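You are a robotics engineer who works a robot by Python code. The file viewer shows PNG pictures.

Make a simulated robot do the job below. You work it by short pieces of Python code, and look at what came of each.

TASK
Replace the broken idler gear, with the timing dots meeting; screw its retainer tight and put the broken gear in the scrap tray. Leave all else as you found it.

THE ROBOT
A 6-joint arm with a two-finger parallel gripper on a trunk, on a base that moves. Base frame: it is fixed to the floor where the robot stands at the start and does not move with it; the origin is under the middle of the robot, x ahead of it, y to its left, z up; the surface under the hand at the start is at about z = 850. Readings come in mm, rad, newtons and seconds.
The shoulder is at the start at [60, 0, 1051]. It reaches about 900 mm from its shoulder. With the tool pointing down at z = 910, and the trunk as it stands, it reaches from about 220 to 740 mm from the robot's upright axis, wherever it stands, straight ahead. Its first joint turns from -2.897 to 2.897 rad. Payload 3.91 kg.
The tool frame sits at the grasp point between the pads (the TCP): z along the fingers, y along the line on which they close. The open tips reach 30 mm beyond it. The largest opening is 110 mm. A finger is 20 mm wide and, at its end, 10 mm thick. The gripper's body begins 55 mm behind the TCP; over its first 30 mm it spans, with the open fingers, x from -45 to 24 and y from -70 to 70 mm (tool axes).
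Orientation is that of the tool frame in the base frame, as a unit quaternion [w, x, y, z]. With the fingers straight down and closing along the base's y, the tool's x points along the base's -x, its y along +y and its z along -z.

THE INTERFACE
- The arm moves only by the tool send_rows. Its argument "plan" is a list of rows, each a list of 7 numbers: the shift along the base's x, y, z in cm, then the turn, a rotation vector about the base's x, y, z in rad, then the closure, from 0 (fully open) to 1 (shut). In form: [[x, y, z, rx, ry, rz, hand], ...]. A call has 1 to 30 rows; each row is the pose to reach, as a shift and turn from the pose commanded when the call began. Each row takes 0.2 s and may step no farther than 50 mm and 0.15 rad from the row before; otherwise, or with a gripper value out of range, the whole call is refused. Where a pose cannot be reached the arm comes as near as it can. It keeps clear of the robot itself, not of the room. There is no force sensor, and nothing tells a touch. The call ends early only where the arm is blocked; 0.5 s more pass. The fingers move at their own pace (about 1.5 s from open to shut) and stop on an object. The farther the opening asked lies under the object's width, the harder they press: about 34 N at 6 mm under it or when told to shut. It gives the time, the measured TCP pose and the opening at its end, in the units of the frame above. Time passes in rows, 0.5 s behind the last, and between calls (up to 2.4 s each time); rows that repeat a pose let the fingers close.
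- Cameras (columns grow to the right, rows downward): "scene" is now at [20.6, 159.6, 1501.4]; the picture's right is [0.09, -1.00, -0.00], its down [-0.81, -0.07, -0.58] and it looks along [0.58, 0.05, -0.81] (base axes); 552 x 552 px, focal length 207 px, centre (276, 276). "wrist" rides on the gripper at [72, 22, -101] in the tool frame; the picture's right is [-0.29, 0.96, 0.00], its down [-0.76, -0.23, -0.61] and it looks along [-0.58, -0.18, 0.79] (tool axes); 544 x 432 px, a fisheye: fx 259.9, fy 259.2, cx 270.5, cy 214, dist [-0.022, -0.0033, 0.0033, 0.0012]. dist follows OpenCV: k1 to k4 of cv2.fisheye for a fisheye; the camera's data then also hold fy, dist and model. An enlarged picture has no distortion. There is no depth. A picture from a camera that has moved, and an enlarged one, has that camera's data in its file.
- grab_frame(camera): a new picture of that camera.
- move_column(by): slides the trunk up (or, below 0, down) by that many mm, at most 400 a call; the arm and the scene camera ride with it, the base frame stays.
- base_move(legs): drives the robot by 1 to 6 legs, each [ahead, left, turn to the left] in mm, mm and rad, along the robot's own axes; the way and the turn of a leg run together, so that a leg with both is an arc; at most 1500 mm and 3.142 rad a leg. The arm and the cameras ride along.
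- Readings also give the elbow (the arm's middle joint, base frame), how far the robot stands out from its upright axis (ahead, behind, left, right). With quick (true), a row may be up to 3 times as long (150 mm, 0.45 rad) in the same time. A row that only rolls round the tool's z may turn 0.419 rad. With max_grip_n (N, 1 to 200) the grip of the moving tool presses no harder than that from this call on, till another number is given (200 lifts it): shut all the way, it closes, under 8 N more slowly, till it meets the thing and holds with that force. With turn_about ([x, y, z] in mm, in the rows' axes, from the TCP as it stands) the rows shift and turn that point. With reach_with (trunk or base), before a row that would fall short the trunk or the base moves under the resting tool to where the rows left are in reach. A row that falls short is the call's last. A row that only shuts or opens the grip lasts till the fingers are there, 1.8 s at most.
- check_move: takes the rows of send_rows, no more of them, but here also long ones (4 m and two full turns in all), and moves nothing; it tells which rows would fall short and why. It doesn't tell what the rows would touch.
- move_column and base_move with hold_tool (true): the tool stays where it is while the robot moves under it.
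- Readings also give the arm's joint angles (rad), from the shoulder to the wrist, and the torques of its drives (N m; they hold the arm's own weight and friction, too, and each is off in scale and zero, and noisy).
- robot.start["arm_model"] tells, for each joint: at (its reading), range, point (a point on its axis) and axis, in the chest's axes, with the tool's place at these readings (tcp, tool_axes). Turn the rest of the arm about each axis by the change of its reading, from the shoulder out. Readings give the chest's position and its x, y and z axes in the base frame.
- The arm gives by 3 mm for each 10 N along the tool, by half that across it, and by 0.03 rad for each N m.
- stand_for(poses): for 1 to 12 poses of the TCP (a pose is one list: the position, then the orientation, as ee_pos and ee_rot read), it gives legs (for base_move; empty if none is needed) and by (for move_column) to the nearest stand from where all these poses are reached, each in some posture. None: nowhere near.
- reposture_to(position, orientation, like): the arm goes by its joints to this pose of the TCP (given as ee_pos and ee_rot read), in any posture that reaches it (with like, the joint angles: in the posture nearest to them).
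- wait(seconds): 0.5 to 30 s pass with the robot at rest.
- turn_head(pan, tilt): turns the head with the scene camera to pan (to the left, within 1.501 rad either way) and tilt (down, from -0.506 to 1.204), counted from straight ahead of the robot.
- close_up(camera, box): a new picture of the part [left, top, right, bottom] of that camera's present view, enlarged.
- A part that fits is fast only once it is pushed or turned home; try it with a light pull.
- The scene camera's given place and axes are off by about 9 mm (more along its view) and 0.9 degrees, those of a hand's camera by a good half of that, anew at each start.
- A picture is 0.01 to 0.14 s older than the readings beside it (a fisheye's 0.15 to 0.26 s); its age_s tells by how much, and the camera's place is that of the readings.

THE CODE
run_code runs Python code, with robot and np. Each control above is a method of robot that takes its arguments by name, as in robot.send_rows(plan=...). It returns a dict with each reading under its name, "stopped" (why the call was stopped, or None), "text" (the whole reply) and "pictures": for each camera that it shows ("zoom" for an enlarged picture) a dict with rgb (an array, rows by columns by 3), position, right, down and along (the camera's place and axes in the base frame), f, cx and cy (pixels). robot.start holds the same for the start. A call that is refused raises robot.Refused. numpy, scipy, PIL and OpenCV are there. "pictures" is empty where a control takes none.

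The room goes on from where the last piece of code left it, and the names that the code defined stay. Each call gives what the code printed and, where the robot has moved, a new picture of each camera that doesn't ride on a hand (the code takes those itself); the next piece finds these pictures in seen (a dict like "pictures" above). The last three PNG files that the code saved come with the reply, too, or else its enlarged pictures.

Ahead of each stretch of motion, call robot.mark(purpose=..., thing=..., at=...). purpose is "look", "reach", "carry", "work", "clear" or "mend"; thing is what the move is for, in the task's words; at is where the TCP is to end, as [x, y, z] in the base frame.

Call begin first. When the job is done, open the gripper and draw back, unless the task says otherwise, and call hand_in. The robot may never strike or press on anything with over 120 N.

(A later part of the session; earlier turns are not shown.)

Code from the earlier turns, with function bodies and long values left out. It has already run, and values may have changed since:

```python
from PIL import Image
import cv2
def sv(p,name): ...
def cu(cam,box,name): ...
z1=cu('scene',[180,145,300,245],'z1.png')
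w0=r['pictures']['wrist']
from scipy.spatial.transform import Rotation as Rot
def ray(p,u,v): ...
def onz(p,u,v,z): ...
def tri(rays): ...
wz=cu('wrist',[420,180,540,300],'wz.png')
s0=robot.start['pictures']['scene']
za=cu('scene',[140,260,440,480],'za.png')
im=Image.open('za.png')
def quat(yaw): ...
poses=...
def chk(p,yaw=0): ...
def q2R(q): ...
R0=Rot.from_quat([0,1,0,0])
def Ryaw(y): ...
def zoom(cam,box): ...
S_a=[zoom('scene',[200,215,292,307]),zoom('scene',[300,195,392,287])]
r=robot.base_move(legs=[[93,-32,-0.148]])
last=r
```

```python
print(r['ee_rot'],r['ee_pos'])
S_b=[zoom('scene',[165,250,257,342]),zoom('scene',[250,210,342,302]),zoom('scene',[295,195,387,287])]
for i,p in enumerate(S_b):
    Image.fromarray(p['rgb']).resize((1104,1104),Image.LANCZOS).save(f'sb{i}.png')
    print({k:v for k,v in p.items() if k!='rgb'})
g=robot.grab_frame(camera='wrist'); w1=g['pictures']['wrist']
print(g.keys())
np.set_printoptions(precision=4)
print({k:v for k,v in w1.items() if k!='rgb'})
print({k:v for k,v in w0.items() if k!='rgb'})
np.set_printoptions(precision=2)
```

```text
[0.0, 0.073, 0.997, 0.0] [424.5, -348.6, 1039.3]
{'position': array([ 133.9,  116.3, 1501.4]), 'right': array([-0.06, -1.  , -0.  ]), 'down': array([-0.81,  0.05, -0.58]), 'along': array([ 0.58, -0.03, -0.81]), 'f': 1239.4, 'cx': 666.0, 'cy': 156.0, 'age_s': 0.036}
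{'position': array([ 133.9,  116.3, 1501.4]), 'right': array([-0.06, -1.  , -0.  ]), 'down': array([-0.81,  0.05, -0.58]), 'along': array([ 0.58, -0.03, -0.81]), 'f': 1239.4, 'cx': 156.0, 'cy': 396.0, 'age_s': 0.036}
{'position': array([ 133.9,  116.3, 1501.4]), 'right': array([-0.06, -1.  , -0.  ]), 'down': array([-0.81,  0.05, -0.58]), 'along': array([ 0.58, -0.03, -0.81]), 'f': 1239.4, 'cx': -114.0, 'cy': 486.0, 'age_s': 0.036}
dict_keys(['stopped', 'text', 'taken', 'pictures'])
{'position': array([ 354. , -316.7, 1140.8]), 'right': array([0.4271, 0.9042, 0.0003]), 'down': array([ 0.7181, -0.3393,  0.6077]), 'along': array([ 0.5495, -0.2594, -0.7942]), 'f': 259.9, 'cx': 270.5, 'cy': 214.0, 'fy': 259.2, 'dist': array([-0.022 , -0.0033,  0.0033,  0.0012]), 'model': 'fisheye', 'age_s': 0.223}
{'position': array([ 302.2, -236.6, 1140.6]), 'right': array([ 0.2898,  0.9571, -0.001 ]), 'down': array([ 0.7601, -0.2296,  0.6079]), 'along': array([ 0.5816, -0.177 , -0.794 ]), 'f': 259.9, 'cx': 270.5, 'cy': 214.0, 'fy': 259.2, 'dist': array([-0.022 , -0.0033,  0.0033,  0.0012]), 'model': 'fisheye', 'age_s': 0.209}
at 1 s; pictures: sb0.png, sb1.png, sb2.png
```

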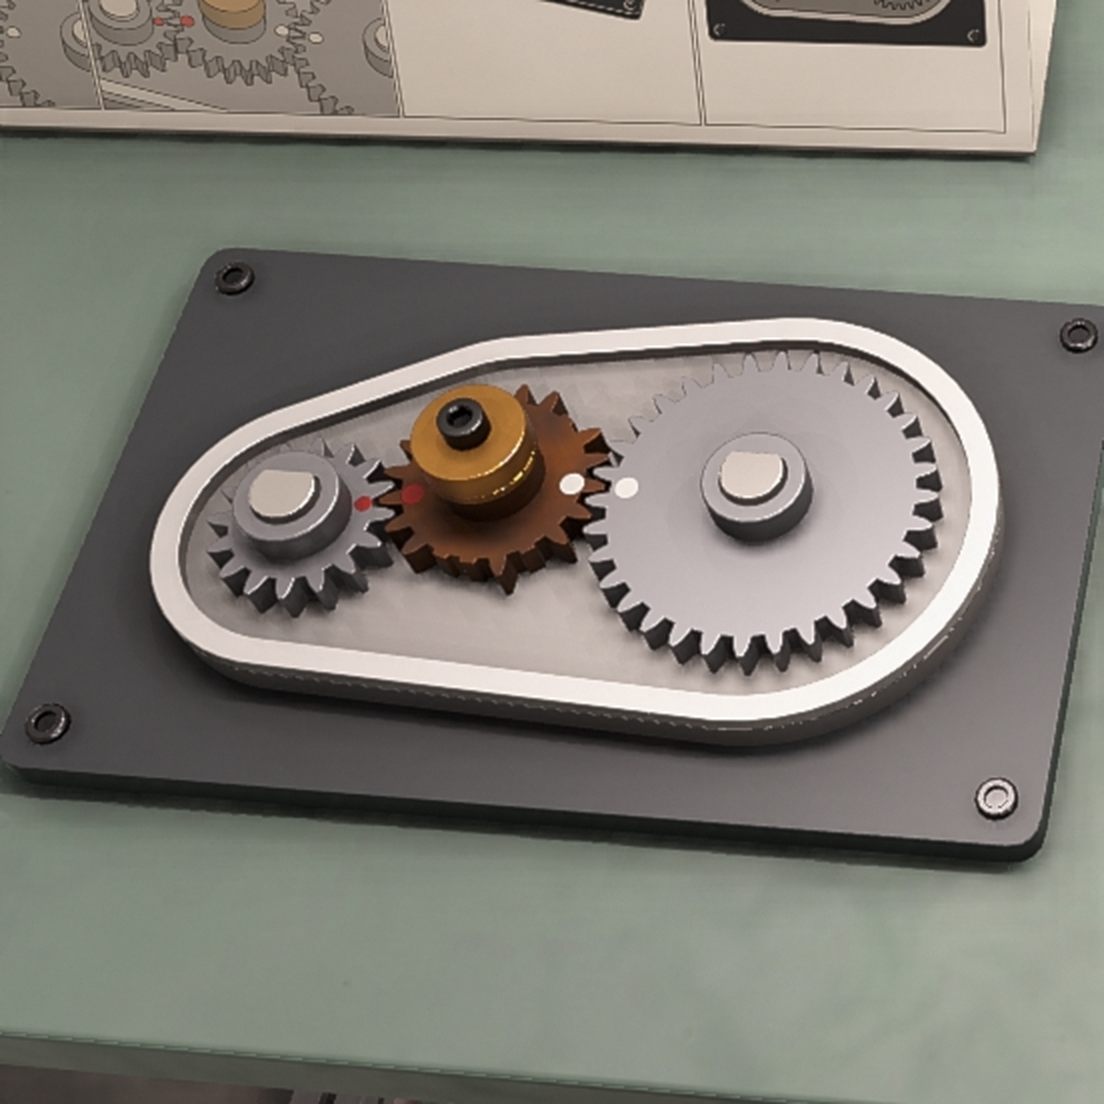

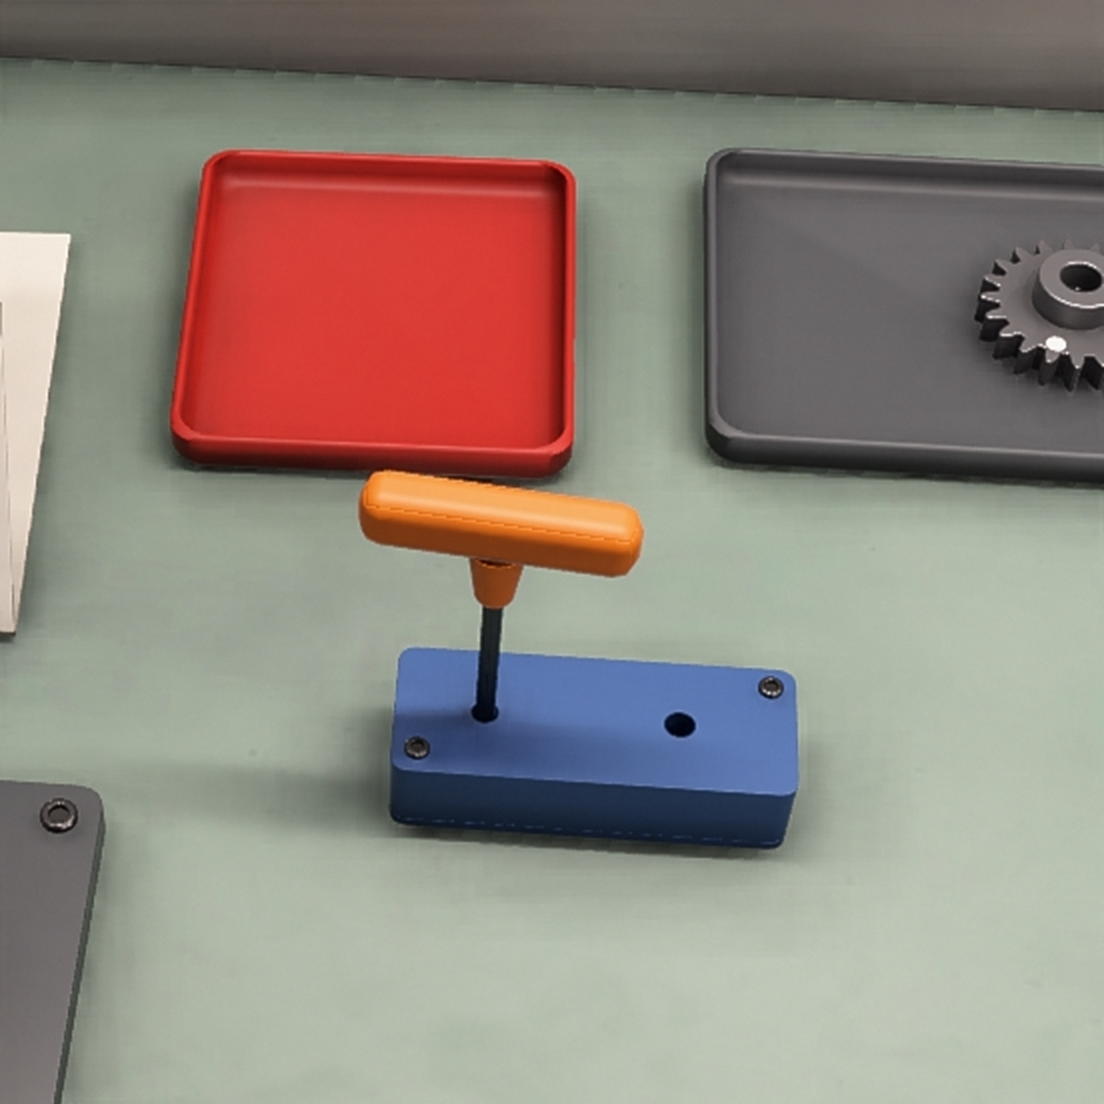

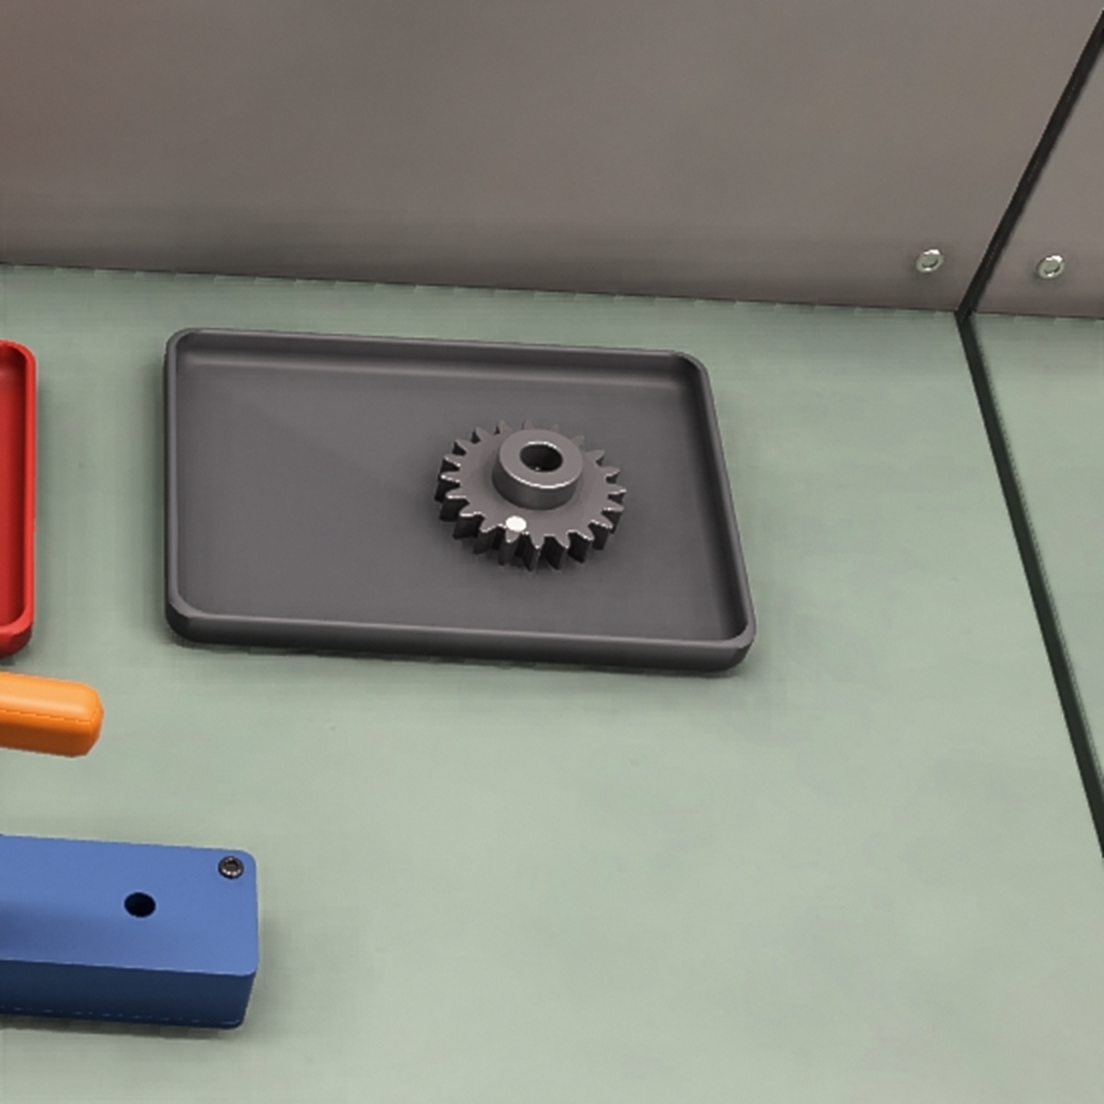

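```python
print(onz(S_b[1],365/2,497/2,970),onz(S_b[1],638/2,533/2,970),onz(S_b[1],485/2,713/2,882),onz(S_b[1],680/2,725/2,882))
W_1=[zoom('wrist',[440,170,530,260]),zoom('wrist',[450,100,540,190])]
# nominal camera mount in tool frame
def camR(p):
    M=np.array([p['right'],p['down'],p['along']],float).T
    U,_,Vt=np.linalg.svd(M); return U@Vt
Rtc=R0.as_matrix().T@camR(w0)
print(Rtc, R0.as_matrix().T@(w0['position']-np.array(robot.start['ee_pos'])))
class C: pass
c=C(); c.pos=np.array(r['ee_pos'],float); c.yaw=-0.146; c.hand=0.0; c.tilt=np.zeros(3)
LOG=[]
def yaw_of(q):
    M=(q2R(q)*R0.inv()).as_matrix(); return np.arctan2(M[1,0],M[0,0])
def show(r):
    q=r['ee_rot']; 
    e=(q2R(q)*Ryaw(c.yaw).inv()).as_rotvec()
    print('t',r['t'],'pos',r['ee_pos'],'err',np.round(np.array(r['ee_pos'])-c.pos,1),'roterr',np.round(e,3).tolist(),'yaw_cmd %.1f'%np.degrees(c.yaw),'w',r['grip_width'],'stop',r['stopped'])
    print('   q',r['joint angles'],'tau',r['joint torques'])
def send(pts,**kw):
    """pts: list of (pos(3), yaw, hand) absolute"""
    global last
    rows=[[*((np.array(p)-c.pos)/10),0,0,y-c.yaw,h] for p,y,h in pts]
    rows=[[float(v) for v in row] for row in rows]
    r=robot.send_rows(plan=rows,**kw)
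    c.pos=np.array(pts[-1][0],float); c.yaw=pts[-1][1]; c.hand=pts[-1][2]
    last=r; LOG.append((c.pos.copy(),c.yaw,{k:v for k,v in r.items() if k!='pictures'}))
    show(r)
    if r['stopped']: print(r['text'])
    return r
def path(wps,vmax=40,wmax=0.14,rad=25,hand_from=0.0,n=None):
    """smooth path through waypoints (pos,yaw,hand); corners rounded"""
    P=[np.r_[c.pos,c.yaw,c.hand]]+[np.r_[p,y,h] for p,y,h in wps]
    P=np.array(P,float)
    def cost(a,b): return max(np.linalg.norm(b[:3]-a[:3])/vmax,abs(b[3]-a[3])/wmax,1e-6)
    D=[P[0]]
    for i in range(1,len(P)-1):
        a,b,d=P[i-1],P[i],P[i+1]
        la=np.linalg.norm(b[:3]-a[:3])+1e-9; ld=np.linalg.norm(d[:3]-b[:3])+1e-9
        s=b+(a-b)*min(.45,rad/la); e=b+(d-b)*min(.45,rad/ld)
        for t in np.linspace(0,1,9): D.append((1-t)**2*s+2*t*(1-t)*b+t*t*e)
    D.append(P[-1]); D=np.array(D)
    L=np.r_[0,np.cumsum([cost(D[i],D[i+1]) for i in range(len(D)-1)])]
    T=L[-1]
    N=n or int(np.ceil(T))+2
    v=np.ones(N)
    if N>=4: v[0]=.5; v[-1]=.3; v[-2]=.7
    elif N==3: v[-1]=.5
    s=np.cumsum(v)/v.sum()*T
    out=np.array([np.interp(s,L,D[:,k]) for k in range(5)]).T
    return [(o[:3],o[3],float(np.clip(o[4],0,1))) for o in out]
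def go(wps,**kw):
    sk={k:kw.pop(k) for k in list(kw) if k in('max_grip_n',)}
    pts=path(wps,**kw)
    for i in range(0,len(pts),30):
        r=send(pts[i:i+30],**sk)
        if r['stopped']: break
    return r
r=go([([596,34,1045],np.radians(-12),0.0)])
g=robot.grab_frame(camera='wrist'); w2=g['pictures']['wrist']; Image.fromarray(w2['rgb']).resize((1088,864),Image.LANCZOS).save('w2.png')
```

```text
[619.17  72.06 970.  ] [600.71  -4.74 970.  ] [605.86  33.61 882.  ] [597.47 -27.01 882.  ]
[[-0.29 -0.76 -0.58]
 [ 0.96 -0.23 -0.18]
 [ 0.   -0.61  0.79]] [  72.5   20.7 -101.3]
t 5.1 pos [595.5, 34.7, 1043.6] err [-0.5  0.7 -1.4] roterr [-0.002, -0.004, -0.001] yaw_cmd -12.0 w 110.1 stop None
   q [-0.326, 0.485, 0.0, 1.415, -0.002, 1.237, 0.389] tau [-1.08, -19.08, -0.54, -7.4, 0.07, -0.03, -0.04]
at 5 s; pictures: scene, w2.png
```

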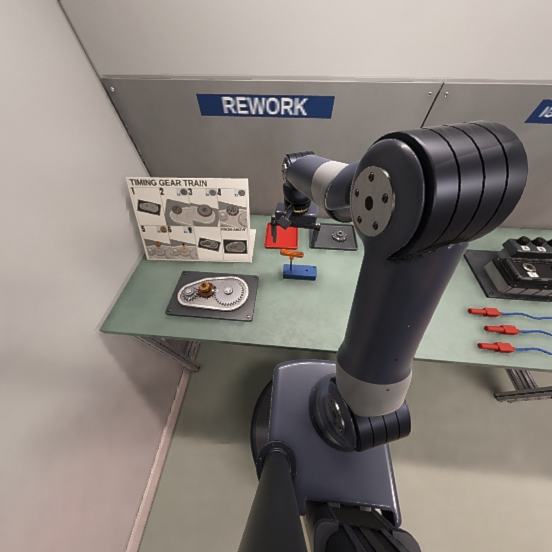

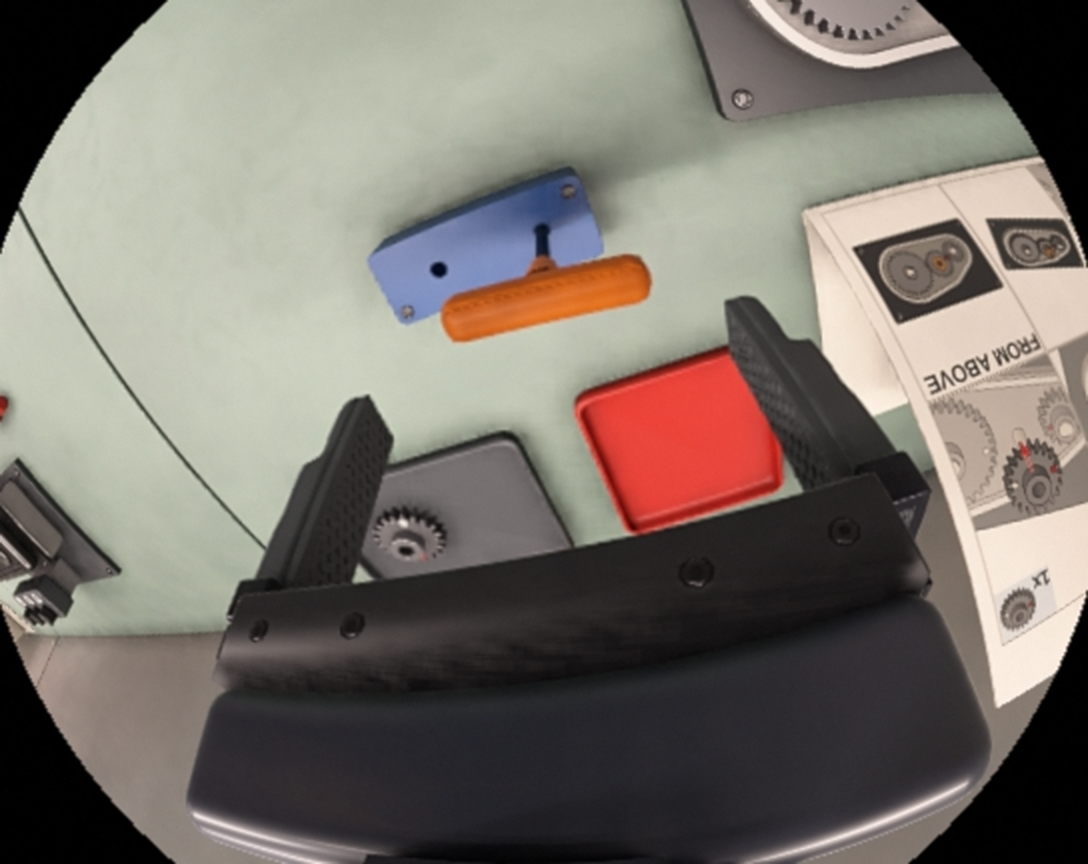

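```python
W_2=[zoom('wrist',[180,75,330,225]),zoom('wrist',[160,220,250,310]),zoom('wrist',[335,0,425,90]),zoom('wrist',[235,75,325,165]),zoom('wrist',[180,95,270,185])]
for i,p in enumerate(W_2[:2]):
    Image.fromarray(p['rgb']).resize((1088,1088),Image.LANCZOS).save(f'w2_{i}.png')
    print({k:v for k,v in p.items() if k!='rgb'})
S_2=zoom('scene',[250,195,342,287]); Image.fromarray(S_2['rgb']).resize((1104,1104),Image.LANCZOS).save('s2.png')
Rt=camR(w2)@Rtc.T
print(Rt.T@(w2['position']-np.array(r['ee_pos'])), (Rot.from_matrix(Rt)*Ryaw(c.yaw).inv()).as_rotvec()*1000)
```

```text
{'position': array([ 529.6,   69.5, 1146.3]), 'right': array([0.48, 0.88, 0.  ]), 'down': array([ 0.69, -0.38,  0.61]), 'along': array([ 0.54, -0.29, -0.79]), 'f': 804.7, 'cx': 331.6, 'cy': 508.1, 'age_s': 0.211}
{'position': array([ 529.6,   69.5, 1146.3]), 'right': array([0.48, 0.88, 0.  ]), 'down': array([ 0.69, -0.38,  0.61]), 'along': array([ 0.54, -0.29, -0.79]), 'f': 1353.8, 'cx': 650.9, 'cy': -27.5, 'age_s': 0.211}
[  71.33   20.68 -102.89] [ 2.76 -4.33 -0.35]
at 5 s; pictures: w2_0.png, w2_1.png, s2.png
```

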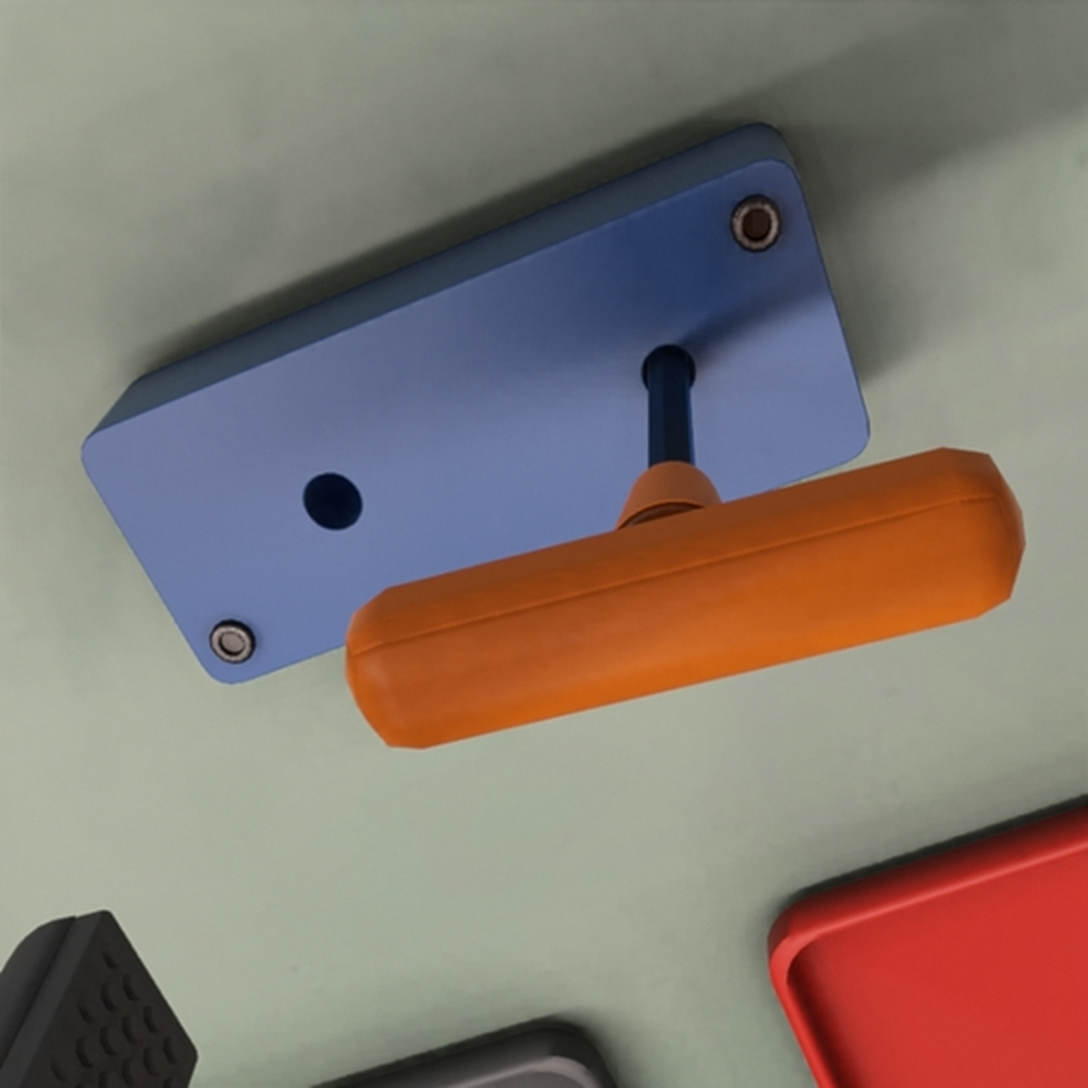

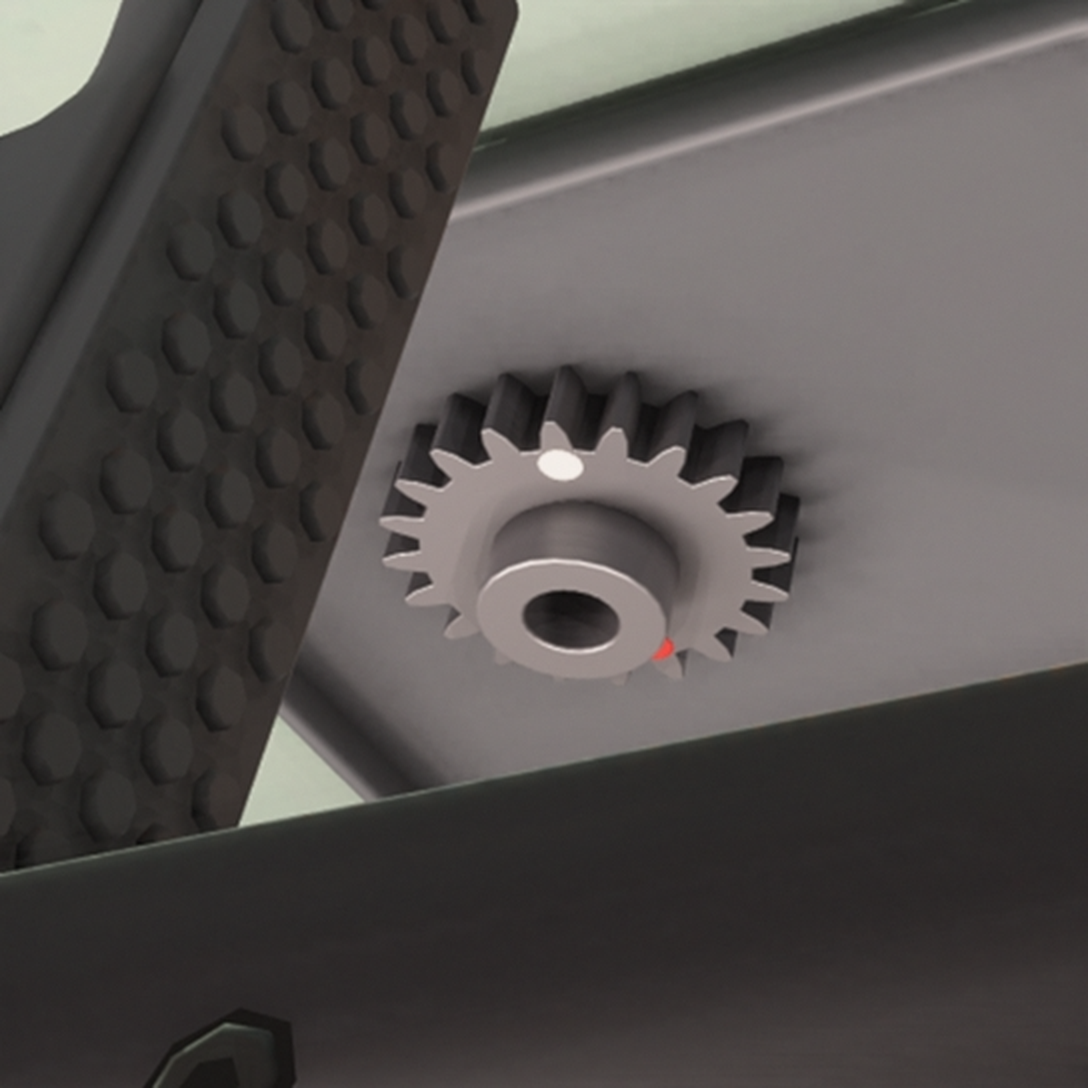

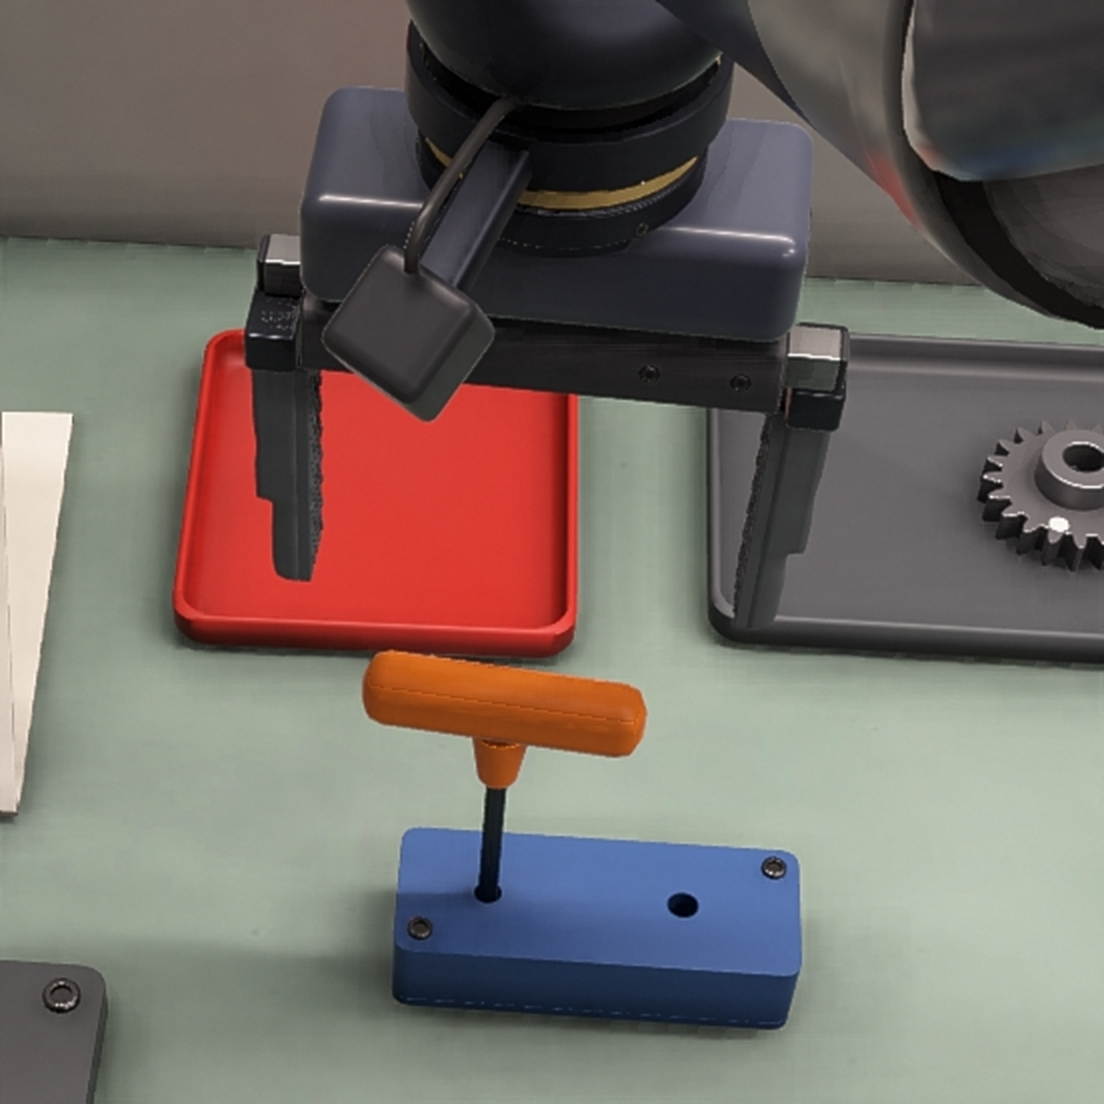

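```python
from scipy.optimize import least_squares
from scipy import ndimage as ndi
print(S_2['position'],S_2['right']*1000,S_b[0]['right']*1000,S_2['along']*1000,S_b[0]['along']*1000)
CAL={'wrist':np.zeros(6),'scene':np.zeros(6)}   # corrections in camera frame: t(mm), r(rad)
def kind(p): return p.get('cam') or ('scene' if p['position'][2]>1350 else 'wrist')
def pose(p,cal=None):
    cal=(cal or CAL)[kind(p)]
    R=camR(p); return np.array(p['position'],float)+R@cal[:3], R@Rot.from_rotvec(cal[3:]).as_matrix()
def proj(p,X,cal=None):
    o,R=pose(p,cal); Y=(np.asarray(X,float)-o)@R
    x=Y[...,0]/Y[...,2]; y=Y[...,1]/Y[...,2]
    if p.get('model')=='fisheye':
        rr=np.hypot(Y[...,0],Y[...,1])+1e-12; th=np.arctan2(rr,Y[...,2]); k=p['dist']
        td=th*(1+k[0]*th**2+k[1]*th**4+k[2]*th**6+k[3]*th**8)
        x=Y[...,0]/rr*td; y=Y[...,1]/rr*td
    return np.stack([p['f']*x+p['cx'],p.get('fy',p['f'])*y+p['cy']],-1)
def camdir(p,u,v):
    if p.get('model')=='fisheye':
        K=np.array([[p['f'],0,p['cx']],[0,p['fy'],p['cy']],[0,0,1.]])
        xy=cv2.fisheye.undistortPoints(np.array([[[u,v]]],float),K,np.array(p['dist'],float))[0,0]
    else: xy=[(u-p['cx'])/p['f'],(v-p['cy'])/p.get('fy',p['f'])]
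    d=np.array([xy[0],xy[1],1.]); return d/np.linalg.norm(d)
def ray(p,u,v):
    o,R=pose(p); return o,R@camdir(p,u,v)
def sample(p,X):
    uv=proj(p,X)-0.5
    return cv2.remap(p['rgb'].astype(np.float32),uv[...,0].astype(np.float32),uv[...,1].astype(np.float32),cv2.INTER_CUBIC)
def ortho(p,ctr,half,n=500):
    # top view: image up = +x, image left = +y
    t=(np.arange(n)+.5)/n*2*half-half
    X=np.zeros((n,n,3)); X[...,0]=ctr[0]-t[:,None]; X[...,1]=ctr[1]-t[None,:]; X[...,2]=ctr[2]
    return np.clip(sample(p,X),0,255).astype(np.uint8)
def fitcirc(p,ctr,rad,dr=1.0,arc=None,pol=0,it=3,fixr=False):
    ctr=np.array(ctr,float)
    a=np.radians(np.linspace(*(arc or (0,356)),90))
    for k in range(it):
        rs=rad+np.linspace(-dr,dr,41)
        X=np.zeros((len(a),len(rs),3)); X[...,0]=ctr[0]+np.cos(a)[:,None]*rs; X[...,1]=ctr[1]+np.sin(a)[:,None]*rs; X[...,2]=ctr[2]
        I=sample(p,X); I=ndi.gaussian_filter1d(I,1.0,axis=0,mode='nearest')
        G=ndi.gaussian_filter1d(I,1.5,axis=1,order=1,mode='nearest')
        G=np.linalg.norm(G,axis=2) if pol==0 else pol*G.sum(2)
        j=G.argmax(1); pts=X[np.arange(len(a)),j,:2]
        f=lambda v: np.hypot(pts[:,0]-v[0],pts[:,1]-v[1])-(rad if fixr else v[2])
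        s=least_squares(f,[ctr[0],ctr[1],rad],loss='cauchy',f_scale=0.12)
        ctr[:2]=s.x[:2]
        if not fixr: rad=s.x[2]
        dr=max(dr*.7,0.5)
    return ctr,rad,np.median(np.abs(s.fun))
OBS=[]  # (name, pic(without rgb), unit dir in cam frame, sigma rad)
def light(p): return {k:v for k,v in p.items() if k!='rgb'}
TH=[]
def addobs(name,p,uv,z,rad=None,dr=1.0,sig=None,**kw):
    X=onz(p,uv[0],uv[1],z); q=0
    if rad: X,rad,q=fitcirc(p,X,rad,dr,**kw)
    u,v=proj(p,X)
    OBS.append((name,light(p),camdir(p,u,v),sig or 0.5/min(p['f'],1500)))
    h=max(6,(rad or 3)*1.8); im=ortho(p,X,h,150).copy()
    if rad: cv2.circle(im,(75*16-8,75*16-8),int(rad/h*75*16),(0,255,0),1,cv2.LINE_AA,4)
    cv2.drawMarker(im,(75,75),(255,0,255),cv2.MARKER_CROSS,7,1)
    cv2.putText(im,name,(2,12),0,0.45,(255,255,0),1); TH.append(im)
    print(name,np.round(X,1),'r',rad and round(rad,2),'q %.2f'%q)
def montage(name='m.png',cols=7):
    global TH
    if not TH: return
    while len(TH)%cols: TH.append(np.zeros_like(TH[0]))
    Image.fromarray(np.vstack([np.hstack(TH[i:i+cols]) for i in range(0,len(TH),cols)])).save(name); TH=[]
h2=lambda u,v:(u/2,v/2)
# wrist view 2
p=W_2[0]
addobs('hole2',p,h2(332,501),882,4.5); addobs('bsL',p,h2(756,223),884,4.0); addobs('bsR',p,h2(232,641),884,4.0); addobs('hole1',p,h2(668,371),882,4.2)
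addobs('nbore',W_2[1],h2(571,620),879,6.2); addobs('nwhite',W_2[1],h2(560,465),867,3)
u=proj(W_2[2],onz(w2,743/2,99/2,860)); addobs('pBR',W_2[2],u,860,5)
# wrist view 0
addobs('hole2',wz,(81,195),882,4.5,1.5); addobs('bsL',wz,(200,168),884,None,sig=2e-3); addobs('pBR',wz,(355,110),860,None,sig=2e-3)
# scene b
p=S_b[1]
addobs('hole2',p,h2(680,725),882,4.5,1.5); addobs('bsL',p,h2(417,748),884,4,1.5); addobs('bsR',p,h2(771,687),884,4,1.5); addobs('pBR',p,h2(58,816),860,5,1.5); addobs('hole1',p,h2(485,713),882,None)
addobs('nbore',S_b[2],h2(541,456),879,6.2,1.5); addobs('nwhite',S_b[2],h2(516,524),867,3,1.5)
p=S_a[1]
addobs('hole2',p,(209,343),882,4.5,1.5); addobs('bsL',p,(84,340),884,4,1.5); addobs('bsR',p,(254,331),884,4,1.5)
addobs('nbore',p,(424,166),879,6.2,1.5); addobs('nwhite',p,(407,197),867,3,1.5); addobs('pBR',S_a[0],(513,234),860,5,1.5)
montage()
Image.fromarray(np.hstack([W_1[0]['rgb'],W_1[1]['rgb']])).save('w1.png')
```

```text
[ 134.3  117.6 1501.2] [ -59.4 -998.2    0.7] [ -59.6 -998.2   -0.2] [ 582.5  -35.2 -812.1] [ 582.8  -34.7 -811.9]
hole2 [587.1 -23.8 882. ] r 4.82 q 0.04
bsL [582.7  57.2 884. ] r 3.63 q 0.09
bsR [598.2 -52.7 884. ] r 3.83 q 0.05
hole1 [595.9  35.  882. ] r 4.27 q 0.04
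nbore [ 770.5 -190.7  879. ] r 7.2 q 0.08
nwhite [ 751.2 -180.6  867. ] r 3.41 q 0.04
pBR [578.6 169.5 860. ] r 4.97 q 0.06
hole2 [579.1 -28.7 882. ] r 4.42 q 0.13
bsL [573.4  48.1 884. ] r None q 0.00
pBR [572.1 164.  860. ] r None q 0.00
hole2 [597.5 -27.  882. ] r 4.85 q 0.04
bsL [592.5  56.  884. ] r 3.76 q 0.10
bsR [609.7 -57.8 884. ] r 3.77 q 0.09
pBR [589.5 169.1 860. ] r 4.53 q 0.27
hole1 [605.8  33.6 882. ] r None q 0.00
nbore [ 793.7 -203.1  879. ] r 7.56 q 0.10
nwhite [ 772.8 -191.8  867. ] r 3.69 q 0.07
hole2 [602.1 -28.1 882. ] r 4.82 q 0.07
bsL [597.1  55.5 884. ] r 3.8 q 0.10
bsR [614.3 -58.9 884. ] r 3.84 q 0.09
nbore [ 800.1 -205.3  879. ] r 7.51 q 0.07
nwhite [ 778.9 -193.9  867. ] r 3.74 q 0.11
pBR [594.5 169.9 860. ] r 5.39 q 0.23
at 5 s; pictures: m.png, w1.png
```

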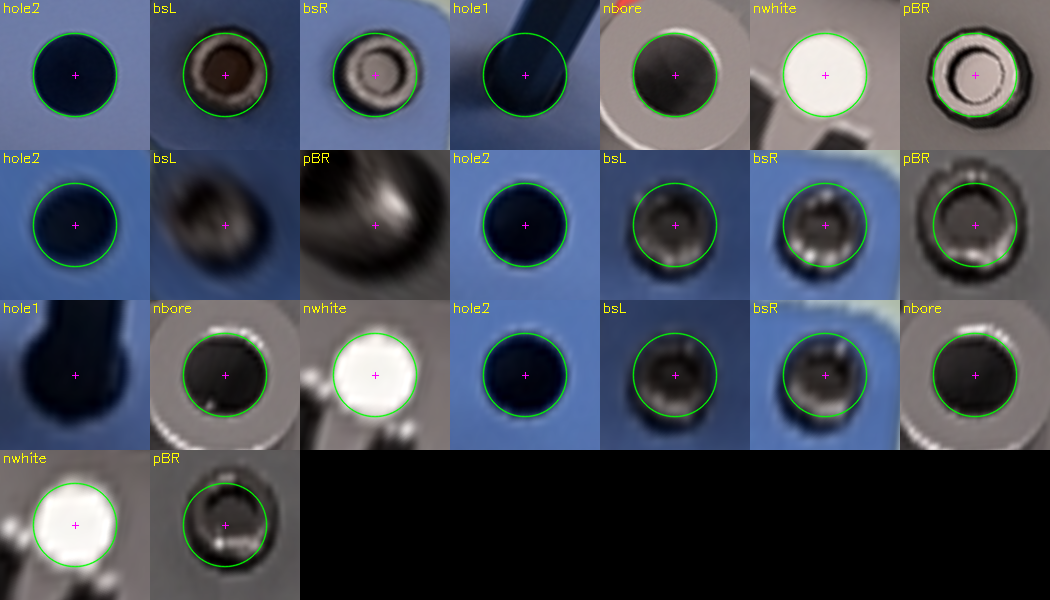

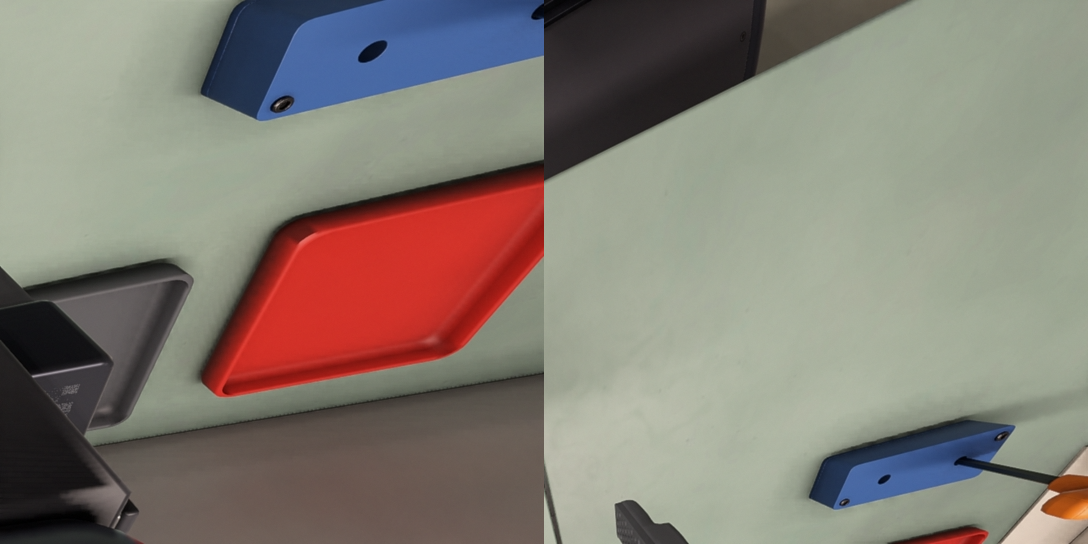

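```python
addobs('hole2',W_1[0],(372,51),882,4.8,1.5); addobs('bsR',W_1[0],(282,104),884,None,sig=1.5e-3)
addobs('hole1',W_1[1],(961-544,461),882,None,sig=1.5e-3); addobs('bsL',W_1[1],(1001-544,436),884,None,sig=1.5e-3)
TH=[]
# nominal mount
MT=np.array([72.,21.6,-101.4])
def toolpose(pw):
    R=camR(pw)@Rtc.T; return np.array(pw['position'])-R@MT,R
PTS={}
def BA(verbose=True,extra=None):
    global CAL
    names=sorted({o[0] for o in OBS}); 
    names=[n for n in names if sum(o[0]==n for o in OBS)>1]
    ob=[o for o in OBS if o[0] in names]
    X0=[]
    for n in names:
        if n in PTS: X0.append(PTS[n]); continue
        rs=[]
        for o in ob:
            if o[0]==n:
                oo,R=pose(o[1])
                if n.startswith('T_'):
                    tp,tR=o[1]['tool']; rs.append((tR.T@(oo-tp),tR.T@R@o[2]))
                else: rs.append((oo,R@o[2]))
        X0.append(tri(rs)[0])
    Rs=np.array([camR(o[1]) for o in ob]); Ps=np.array([o[1]['position'] for o in ob],float); Ds=np.array([o[2] for o in ob]); Sg=np.array([o[3] for o in ob])
    isw=np.array([kind(o[1])=='wrist' for o in ob]); idx=np.array([names.index(o[0]) for o in ob])
    tP=np.array([o[1]['tool'][0] if o[0].startswith('T_') else np.zeros(3) for o in ob]); tR=np.array([o[1]['tool'][1] if o[0].startswith('T_') else np.eye(3) for o in ob])
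    def res(v,raw=False):
        cw,cs=v[:6],v[6:12]; X=v[12:].reshape(-1,3)
        t=np.where(isw[:,None],cw[:3],cs[:3])
        d=np.where(isw[:,None],Rot.from_rotvec(cw[3:]).apply(Ds),Rot.from_rotvec(cs[3:]).apply(Ds))
        Xw=tP+np.einsum('nij,nj->ni',tR,X[idx])
        Y=np.einsum('nji,nj->ni',Rs,Xw-Ps)-t; L=np.linalg.norm(Y,axis=1)
        e=np.cross(Y/L[:,None],d)
        if raw: return np.linalg.norm(e,axis=1)*L
        out=[(e/np.hypot(Sg,0.08/L)[:,None]).ravel(),cw[:3]/4,cw[3:]/0.007,cs[:3]/8,cs[3:]/0.012]
        if extra: out.append(extra(dict(zip(names,X))))
        return np.concatenate(out)
    v0=np.r_[CAL['wrist'],CAL['scene'],np.ravel(X0)]
    s=least_squares(res,v0,loss='soft_l1',f_scale=2.0,x_scale=np.r_[[1]*3,[.002]*3,[1]*3,[.002]*3,np.ones(len(v0)-12)])
    CAL={'wrist':s.x[:6],'scene':s.x[6:12]}
    sd=np.sqrt(np.diag(np.linalg.inv(s.jac.T@s.jac)))
    for i,n in enumerate(names): PTS[n]=s.x[12+3*i:15+3*i]
    e=res(s.x,True)
    k=np.array([1,1,1,1e3,1e3,1e3])
    print('wrist',CAL['wrist']*k,'sd',sd[:6]*k); print('scene',CAL['scene']*k,'sd',sd[6:12]*k)
    if verbose:
        for i,n in enumerate(names): print(n,PTS[n],'sd',sd[12+3*i:15+3*i],'res',e[idx==i])
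BA()
tp,tR=toolpose(w2)
F=[zoom('wrist',[150,170,240,260]),zoom('wrist',[330,125,420,215])]
ims=[]
for p,sg in zip(F,(-1,1)):
    im=cv2.resize(p['rgb'],None,fx=1,fy=1).copy(); im=np.clip(im*1.8,0,255).astype(np.uint8)
    for x in (-10,10):
        for y in (55,65):
            u=proj(p,tp+tR@np.array([x,sg*y,30])); cv2.circle(im,tuple(int(a) for a in u),3,(255,0,0),-1)
    ims.append(im)
Image.fromarray(np.hstack(ims)).save('f.png')
```

```text
hole2 [581.5 -31.5 882. ] r 4.6 q 0.08
bsR [591.5 -62.1 884. ] r None q 0.00
hole1 [590.5  26.9 882. ] r None q 0.00
bsL [575.9  45.4 884. ] r None q 0.00
wrist [-4.61 -1.33 -1.62 -7.4   5.36  6.41] sd [3.1  3.05 3.53 3.68 2.56 0.97]
scene [ 11.24  -3.32   5.06 -16.55 -12.03   9.86] sd [3.73 4.89 3.66 5.86 3.71 2.44]
bsL [582.26  54.8  881.16] sd [2.47 2.7  4.04] res [0.12 0.79 0.18 0.33 1.03]
bsR [597.91 -57.01 880.67] sd [2.4  2.65 3.95] res [0.18 0.22 0.28 0.27]
hole1 [595.47  32.43 879.38] sd [2.5  2.68 4.07] res [0.16 0.53 0.81]
hole2 [586.21 -26.97 879.65] sd [2.39 2.65 3.95] res [0.18 0.83 0.33 0.17 0.29]
nbore [ 772.75 -197.46  876.72] sd [3.08 3.42 4.34] res [0.01 0.13 0.08]
nwhite [ 752.65 -186.51  865.08] sd [2.95 3.31 4.32] res [0.01 0.11 0.16]
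pBR [577.66 167.16 861.66] sd [2.55 2.88 4.22] res [0.14 1.41 0.44 0.18]
at 5 s; pictures: f.png
```

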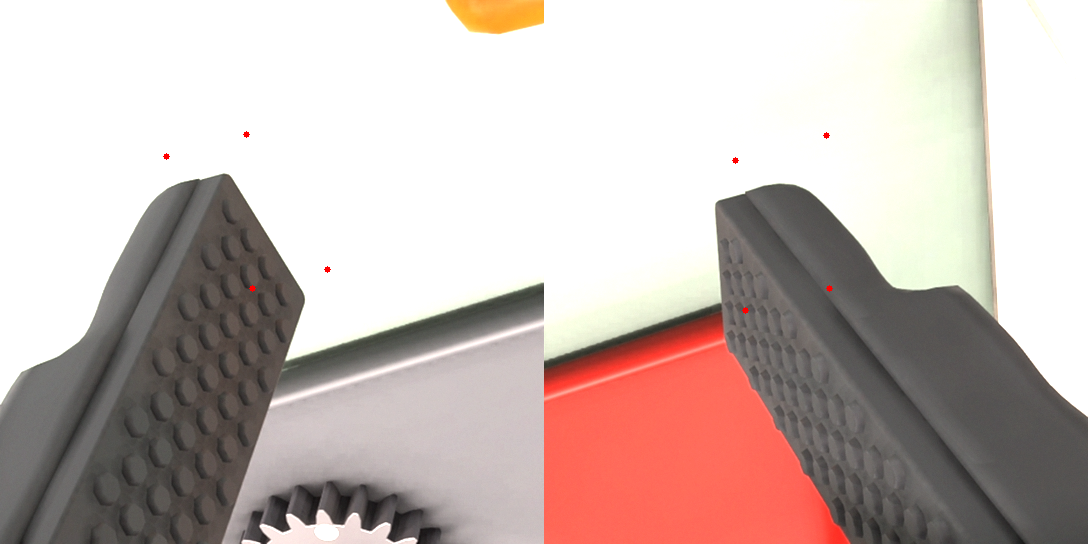

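```python
tl=toolpose(w2)
def addT(name,p,uv,tool,sig):
    q=light(p); q['tool']=tool; OBS.append((name,q,camdir(p,*uv),sig))
B=zoom('wrist',[108,270,198,360])
a=np.clip(B['rgb']*2.5,0,255).astype(np.uint8)
b=np.clip(cv2.resize(S_2['rgb'][150:340,270:440],None,fx=5,fy=5,interpolation=cv2.INTER_CUBIC)*1.8,0,255).astype(np.uint8)
d=np.clip(cv2.resize(S_2['rgb'][230:310,120:180],None,fx=6,fy=6,interpolation=cv2.INTER_CUBIC)*1.8,0,255).astype(np.uint8)
Image.fromarray(a).save('a.png');Image.fromarray(b).save('b.png');Image.fromarray(d).save('d.png')
```

```text
at 5 s; pictures: a.png, b.png, d.png
```

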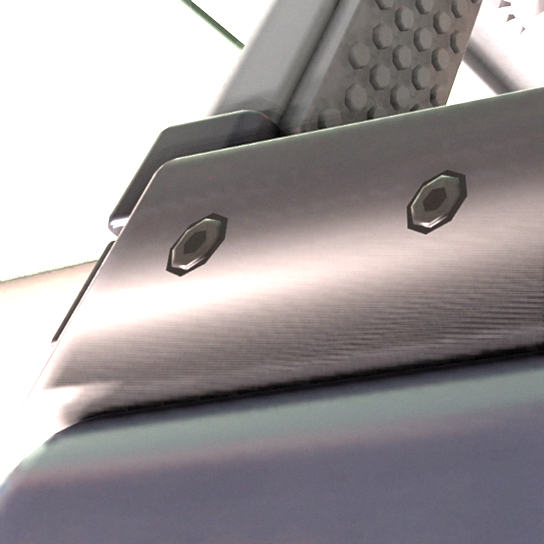

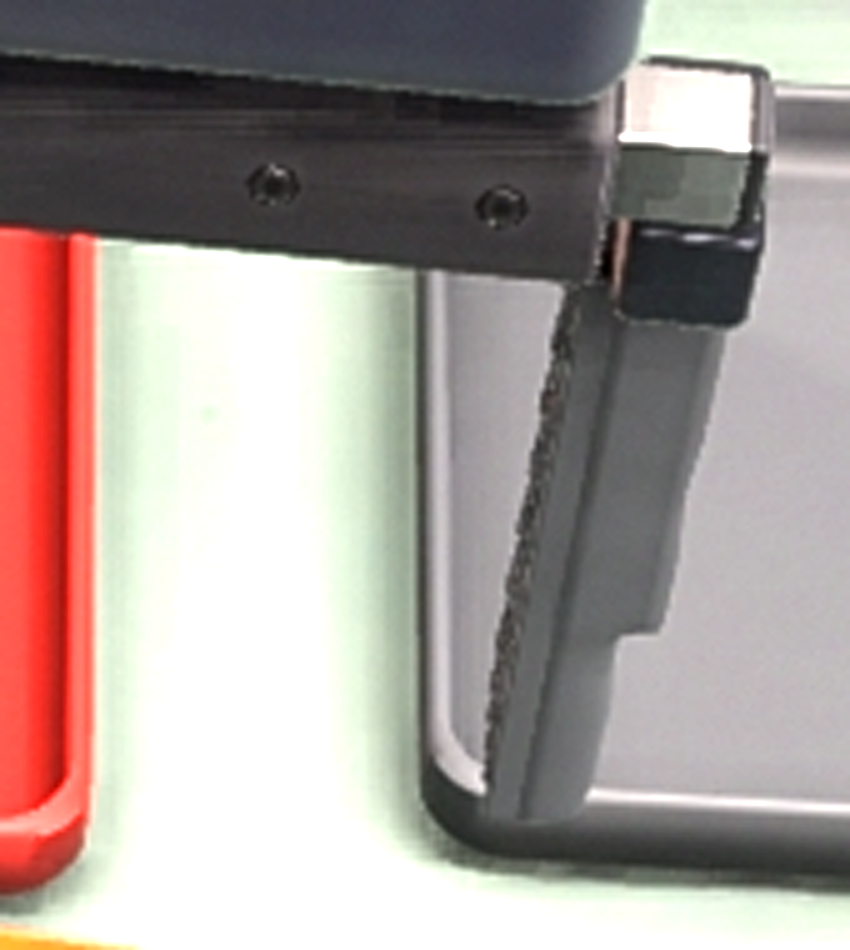

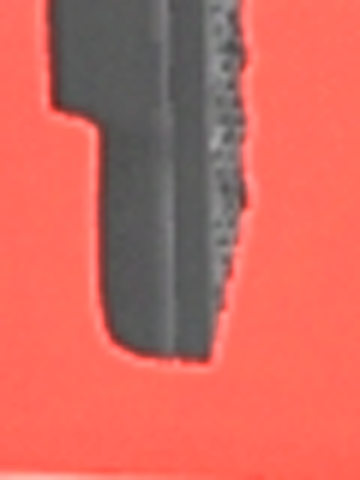

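```python
addT('T_s1',B,(197,244),tl,2e-3); addT('T_s2',B,(437,202),tl,2e-3)
addT('T_s1',S_2,(270+502/5,150+207/5),tl,6e-4); addT('T_s2',S_2,(270+273/5,150+185/5),tl,6e-4)
addT('T_mp',F[0],(227,172),tl,1.5e-3); addT('T_mp',S_2,(270+487/5,150+820/5),tl,6e-4)
addT('T_pp',F[1],(715-544,201),tl,1.5e-3); addT('T_pp',S_2,(120+209/6,230+362/6),tl,6e-4)
addT('T_mm',F[0],(306,299),tl,1.5e-3); addT('T_mm',F[0],(306,299),tl,1.5e-3)
addT('T_pm',F[1],(724-544,347),tl,3e-3); addT('T_pm',F[1],(724-544,347),tl,3e-3)
PTS.update(T_mm=np.array([-10,-55,30.]),T_pm=np.array([-10,55,30.]))
def extra(P):
    mp,pp,mm,pm=P['T_mp'],P['T_pp'],P['T_mm'],P['T_pm']
    A=np.array([mp,pp,mm,pm])*np.array([[1,-1,1],[1,1,1],[-1,-1,1],[-1,1,1]])
    m=A.mean(0)
    return np.r_[((A-m)/0.2).ravel(),(m-np.array([10,55,30]))/np.array([.7,.5,.8]),(P['T_s1'][[0,2]]-P['T_s2'][[0,2]])/.2]
BA(extra=extra)
```

```text
wrist [ -2.42  -5.93  -4.8  -12.59   6.8    6.96] sd [0.34 0.7  1.08 3.06 1.64 0.84]
scene [  5.63   1.29   5.63 -13.3  -10.08   6.31] sd [1.81 2.15 2.39 3.46 2.67 1.54]
T_mm [ -9.77 -55.97  30.03] sd [0.21 0.36 0.81] res [0.14 0.14]
T_mp [  9.95 -56.    30.03] sd [0.22 0.34 0.81] res [0.11 0.5 ]
T_pm [-10.03  55.92  29.88] sd [0.25 0.36 0.81] res [0.5 0.5]
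T_pp [ 9.82 56.03 29.9 ] sd [0.22 0.34 0.81] res [0.11 0.21]
T_s1 [ 23.52 -46.13 -64.17] sd [0.8  0.67 1.08] res [0.06 0.08]
T_s2 [ 23.5  -25.26 -64.19] sd [0.81 0.53 1.09] res [0.02 0.04]
bsL [579.72  59.16 881.56] sd [0.63 0.35 1.27] res [0.08 0.69 0.18 0.25 0.9 ]
bsR [595.39 -52.36 881.55] sd [0.68 0.44 1.21] res [0.16 0.29 0.28 0.61]
hole1 [592.92  36.83 879.95] sd [0.68 0.39 1.4 ] res [0.18 0.59 0.78]
hole2 [583.72 -22.45 880.25] sd [0.66 0.41 1.17] res [0.21 0.8  0.35 0.12 0.17]
nbore [ 769.05 -191.58  879.58] sd [1.51 1.19 1.74] res [0.02 0.2  0.18]
nwhite [ 749.23 -180.84  867.75] sd [1.41 1.11 1.72] res [0.01 0.19 0.22]
pBR [575.18 171.34 861.58] sd [0.7  0.56 1.39] res [0.28 1.71 0.68 0.15]
at 5 s; pictures: none, as the robot has not moved
```

```python
def orange(p):
    h=cv2.cvtColor(p['rgb'],cv2.COLOR_RGB2HSV); return ((h[...,0]>=6)&(h[...,0]<=20)&(h[...,1]>120)&(h[...,2]>60)).astype(np.uint8)
def outline(p,box):
    m=orange(p); M=np.zeros_like(m); x0,y0,x1,y1=box; M[y0:y1,x0:x1]=m[y0:y1,x0:x1]
    M=cv2.morphologyEx(M,cv2.MORPH_OPEN,np.ones((3,3)))
    cs,_=cv2.findContours(M,cv2.RETR_EXTERNAL,cv2.CHAIN_APPROX_NONE); cs=max(cs,key=len)[:,0,:]+.5
    return cs[::max(1,len(cs)//120)]
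def raybox(o,D,ctr,R,h):
    o2=(o-ctr)@R; D2=D@R
    t=-(D2@o2)
    for k in range(60):
        P=o2+D2*t[:,None]; Q=np.clip(P,-h,h); t=((Q-o2)*D2).sum(1)
    P=o2+D2*t[:,None]; return np.linalg.norm(P-np.clip(P,-h,h),axis=1)
def fithandle(views,x0):
    data=[]
    for p,box in views:
        cs=outline(p,box); data.append((ray(p,0,0)[0],np.array([ray(p,*u)[1] for u in cs])))
    def f(v):
        R=Rot.from_euler('zxy',[v[3],v[4],v[5]]).as_matrix()
        return np.concatenate([raybox(o,D,v[:3],R,np.abs(v[6:9]-v[9]))-v[9] for o,D in data]+[[v[4]/.05,v[5]/.02]])
    s=least_squares(f,x0,loss='cauchy',f_scale=.3,x_scale=[1,1,1,.02,.02,.02,1,1,1,1]); return s
s=fithandle([(W_2[0],(150,200,540,400)),(S_b[1],(170,240,330,310)),(wz,(200,250,370,300)),(S_a[1],(70,205,215,275))],[594,36,968,-.22,0,0,9,40,9,5])
print(s.x,np.degrees(s.x[3:6]),np.median(abs(s.fun)))
print(tri([ray(W_2[0],*h2(671,490)),ray(S_b[1],*h2(493,598))]))
```

```text
[592.95  36.93 968.01  -0.26  -0.01   0.     8.65  39.53   9.78   7.46] [-14.91  -0.58   0.04] 0.2854864044315448
(array([590.56,  37.56, 938.28]), [np.float64(0.2640383824906807), np.float64(0.2640383824907292)])
at 5 s; pictures: none, as the robot has not moved
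```

```python
sb=seen['scene']
br=onz(sb,252,263,850); bl=onz(sb,147,260,850)
print(br,bl, onz(w2,805/2,210/2,850))
e=(bl-br)/np.linalg.norm(bl-br)
for nm,uv,b in (('tr',(248,179),br),('tl',(126,178),bl)):
    o,d=ray(sb,*uv); t=((b-o)@e)/(d@e); print(nm,o+t*d)
print(tri([ray(z1,512,119),ray(sb,248,179)]),tri([ray(z1,20,79),ray(sb,126,178)]))
print('screw',tri([ray(S_b[0],*h2(460,414)),ray(S_a[0],(243),(228))]),onz(S_b[0],*h2(460,414),910))
print('cam in tool',MT+Rtc@CAL['wrist'][:3])
```

```text
[656.78 184.54 850.  ] [701.32 611.65 850.  ] [657.55 189.05 850.  ]
tr [ 795.3   170.09 1120.43]
tl [ 855.54  595.57 1108.63]
(array([ 790.87,  169.91, 1123.18]), [np.float64(0.29488587860895865), np.float64(0.29488587860903387)]) (array([ 838.43,  584.57, 1119.14]), [np.float64(1.3738768026996269), np.float64(1.3738768026998256)])
screw (array([525.68, 339.62, 910.85]), [np.float64(0.8082589350831341), np.float64(0.808258935083035)]) [526.78 340.76 910.  ]
cam in tool [  80.     21.5  -101.61]
at 5 s; pictures: none, as the robot has not moved
```

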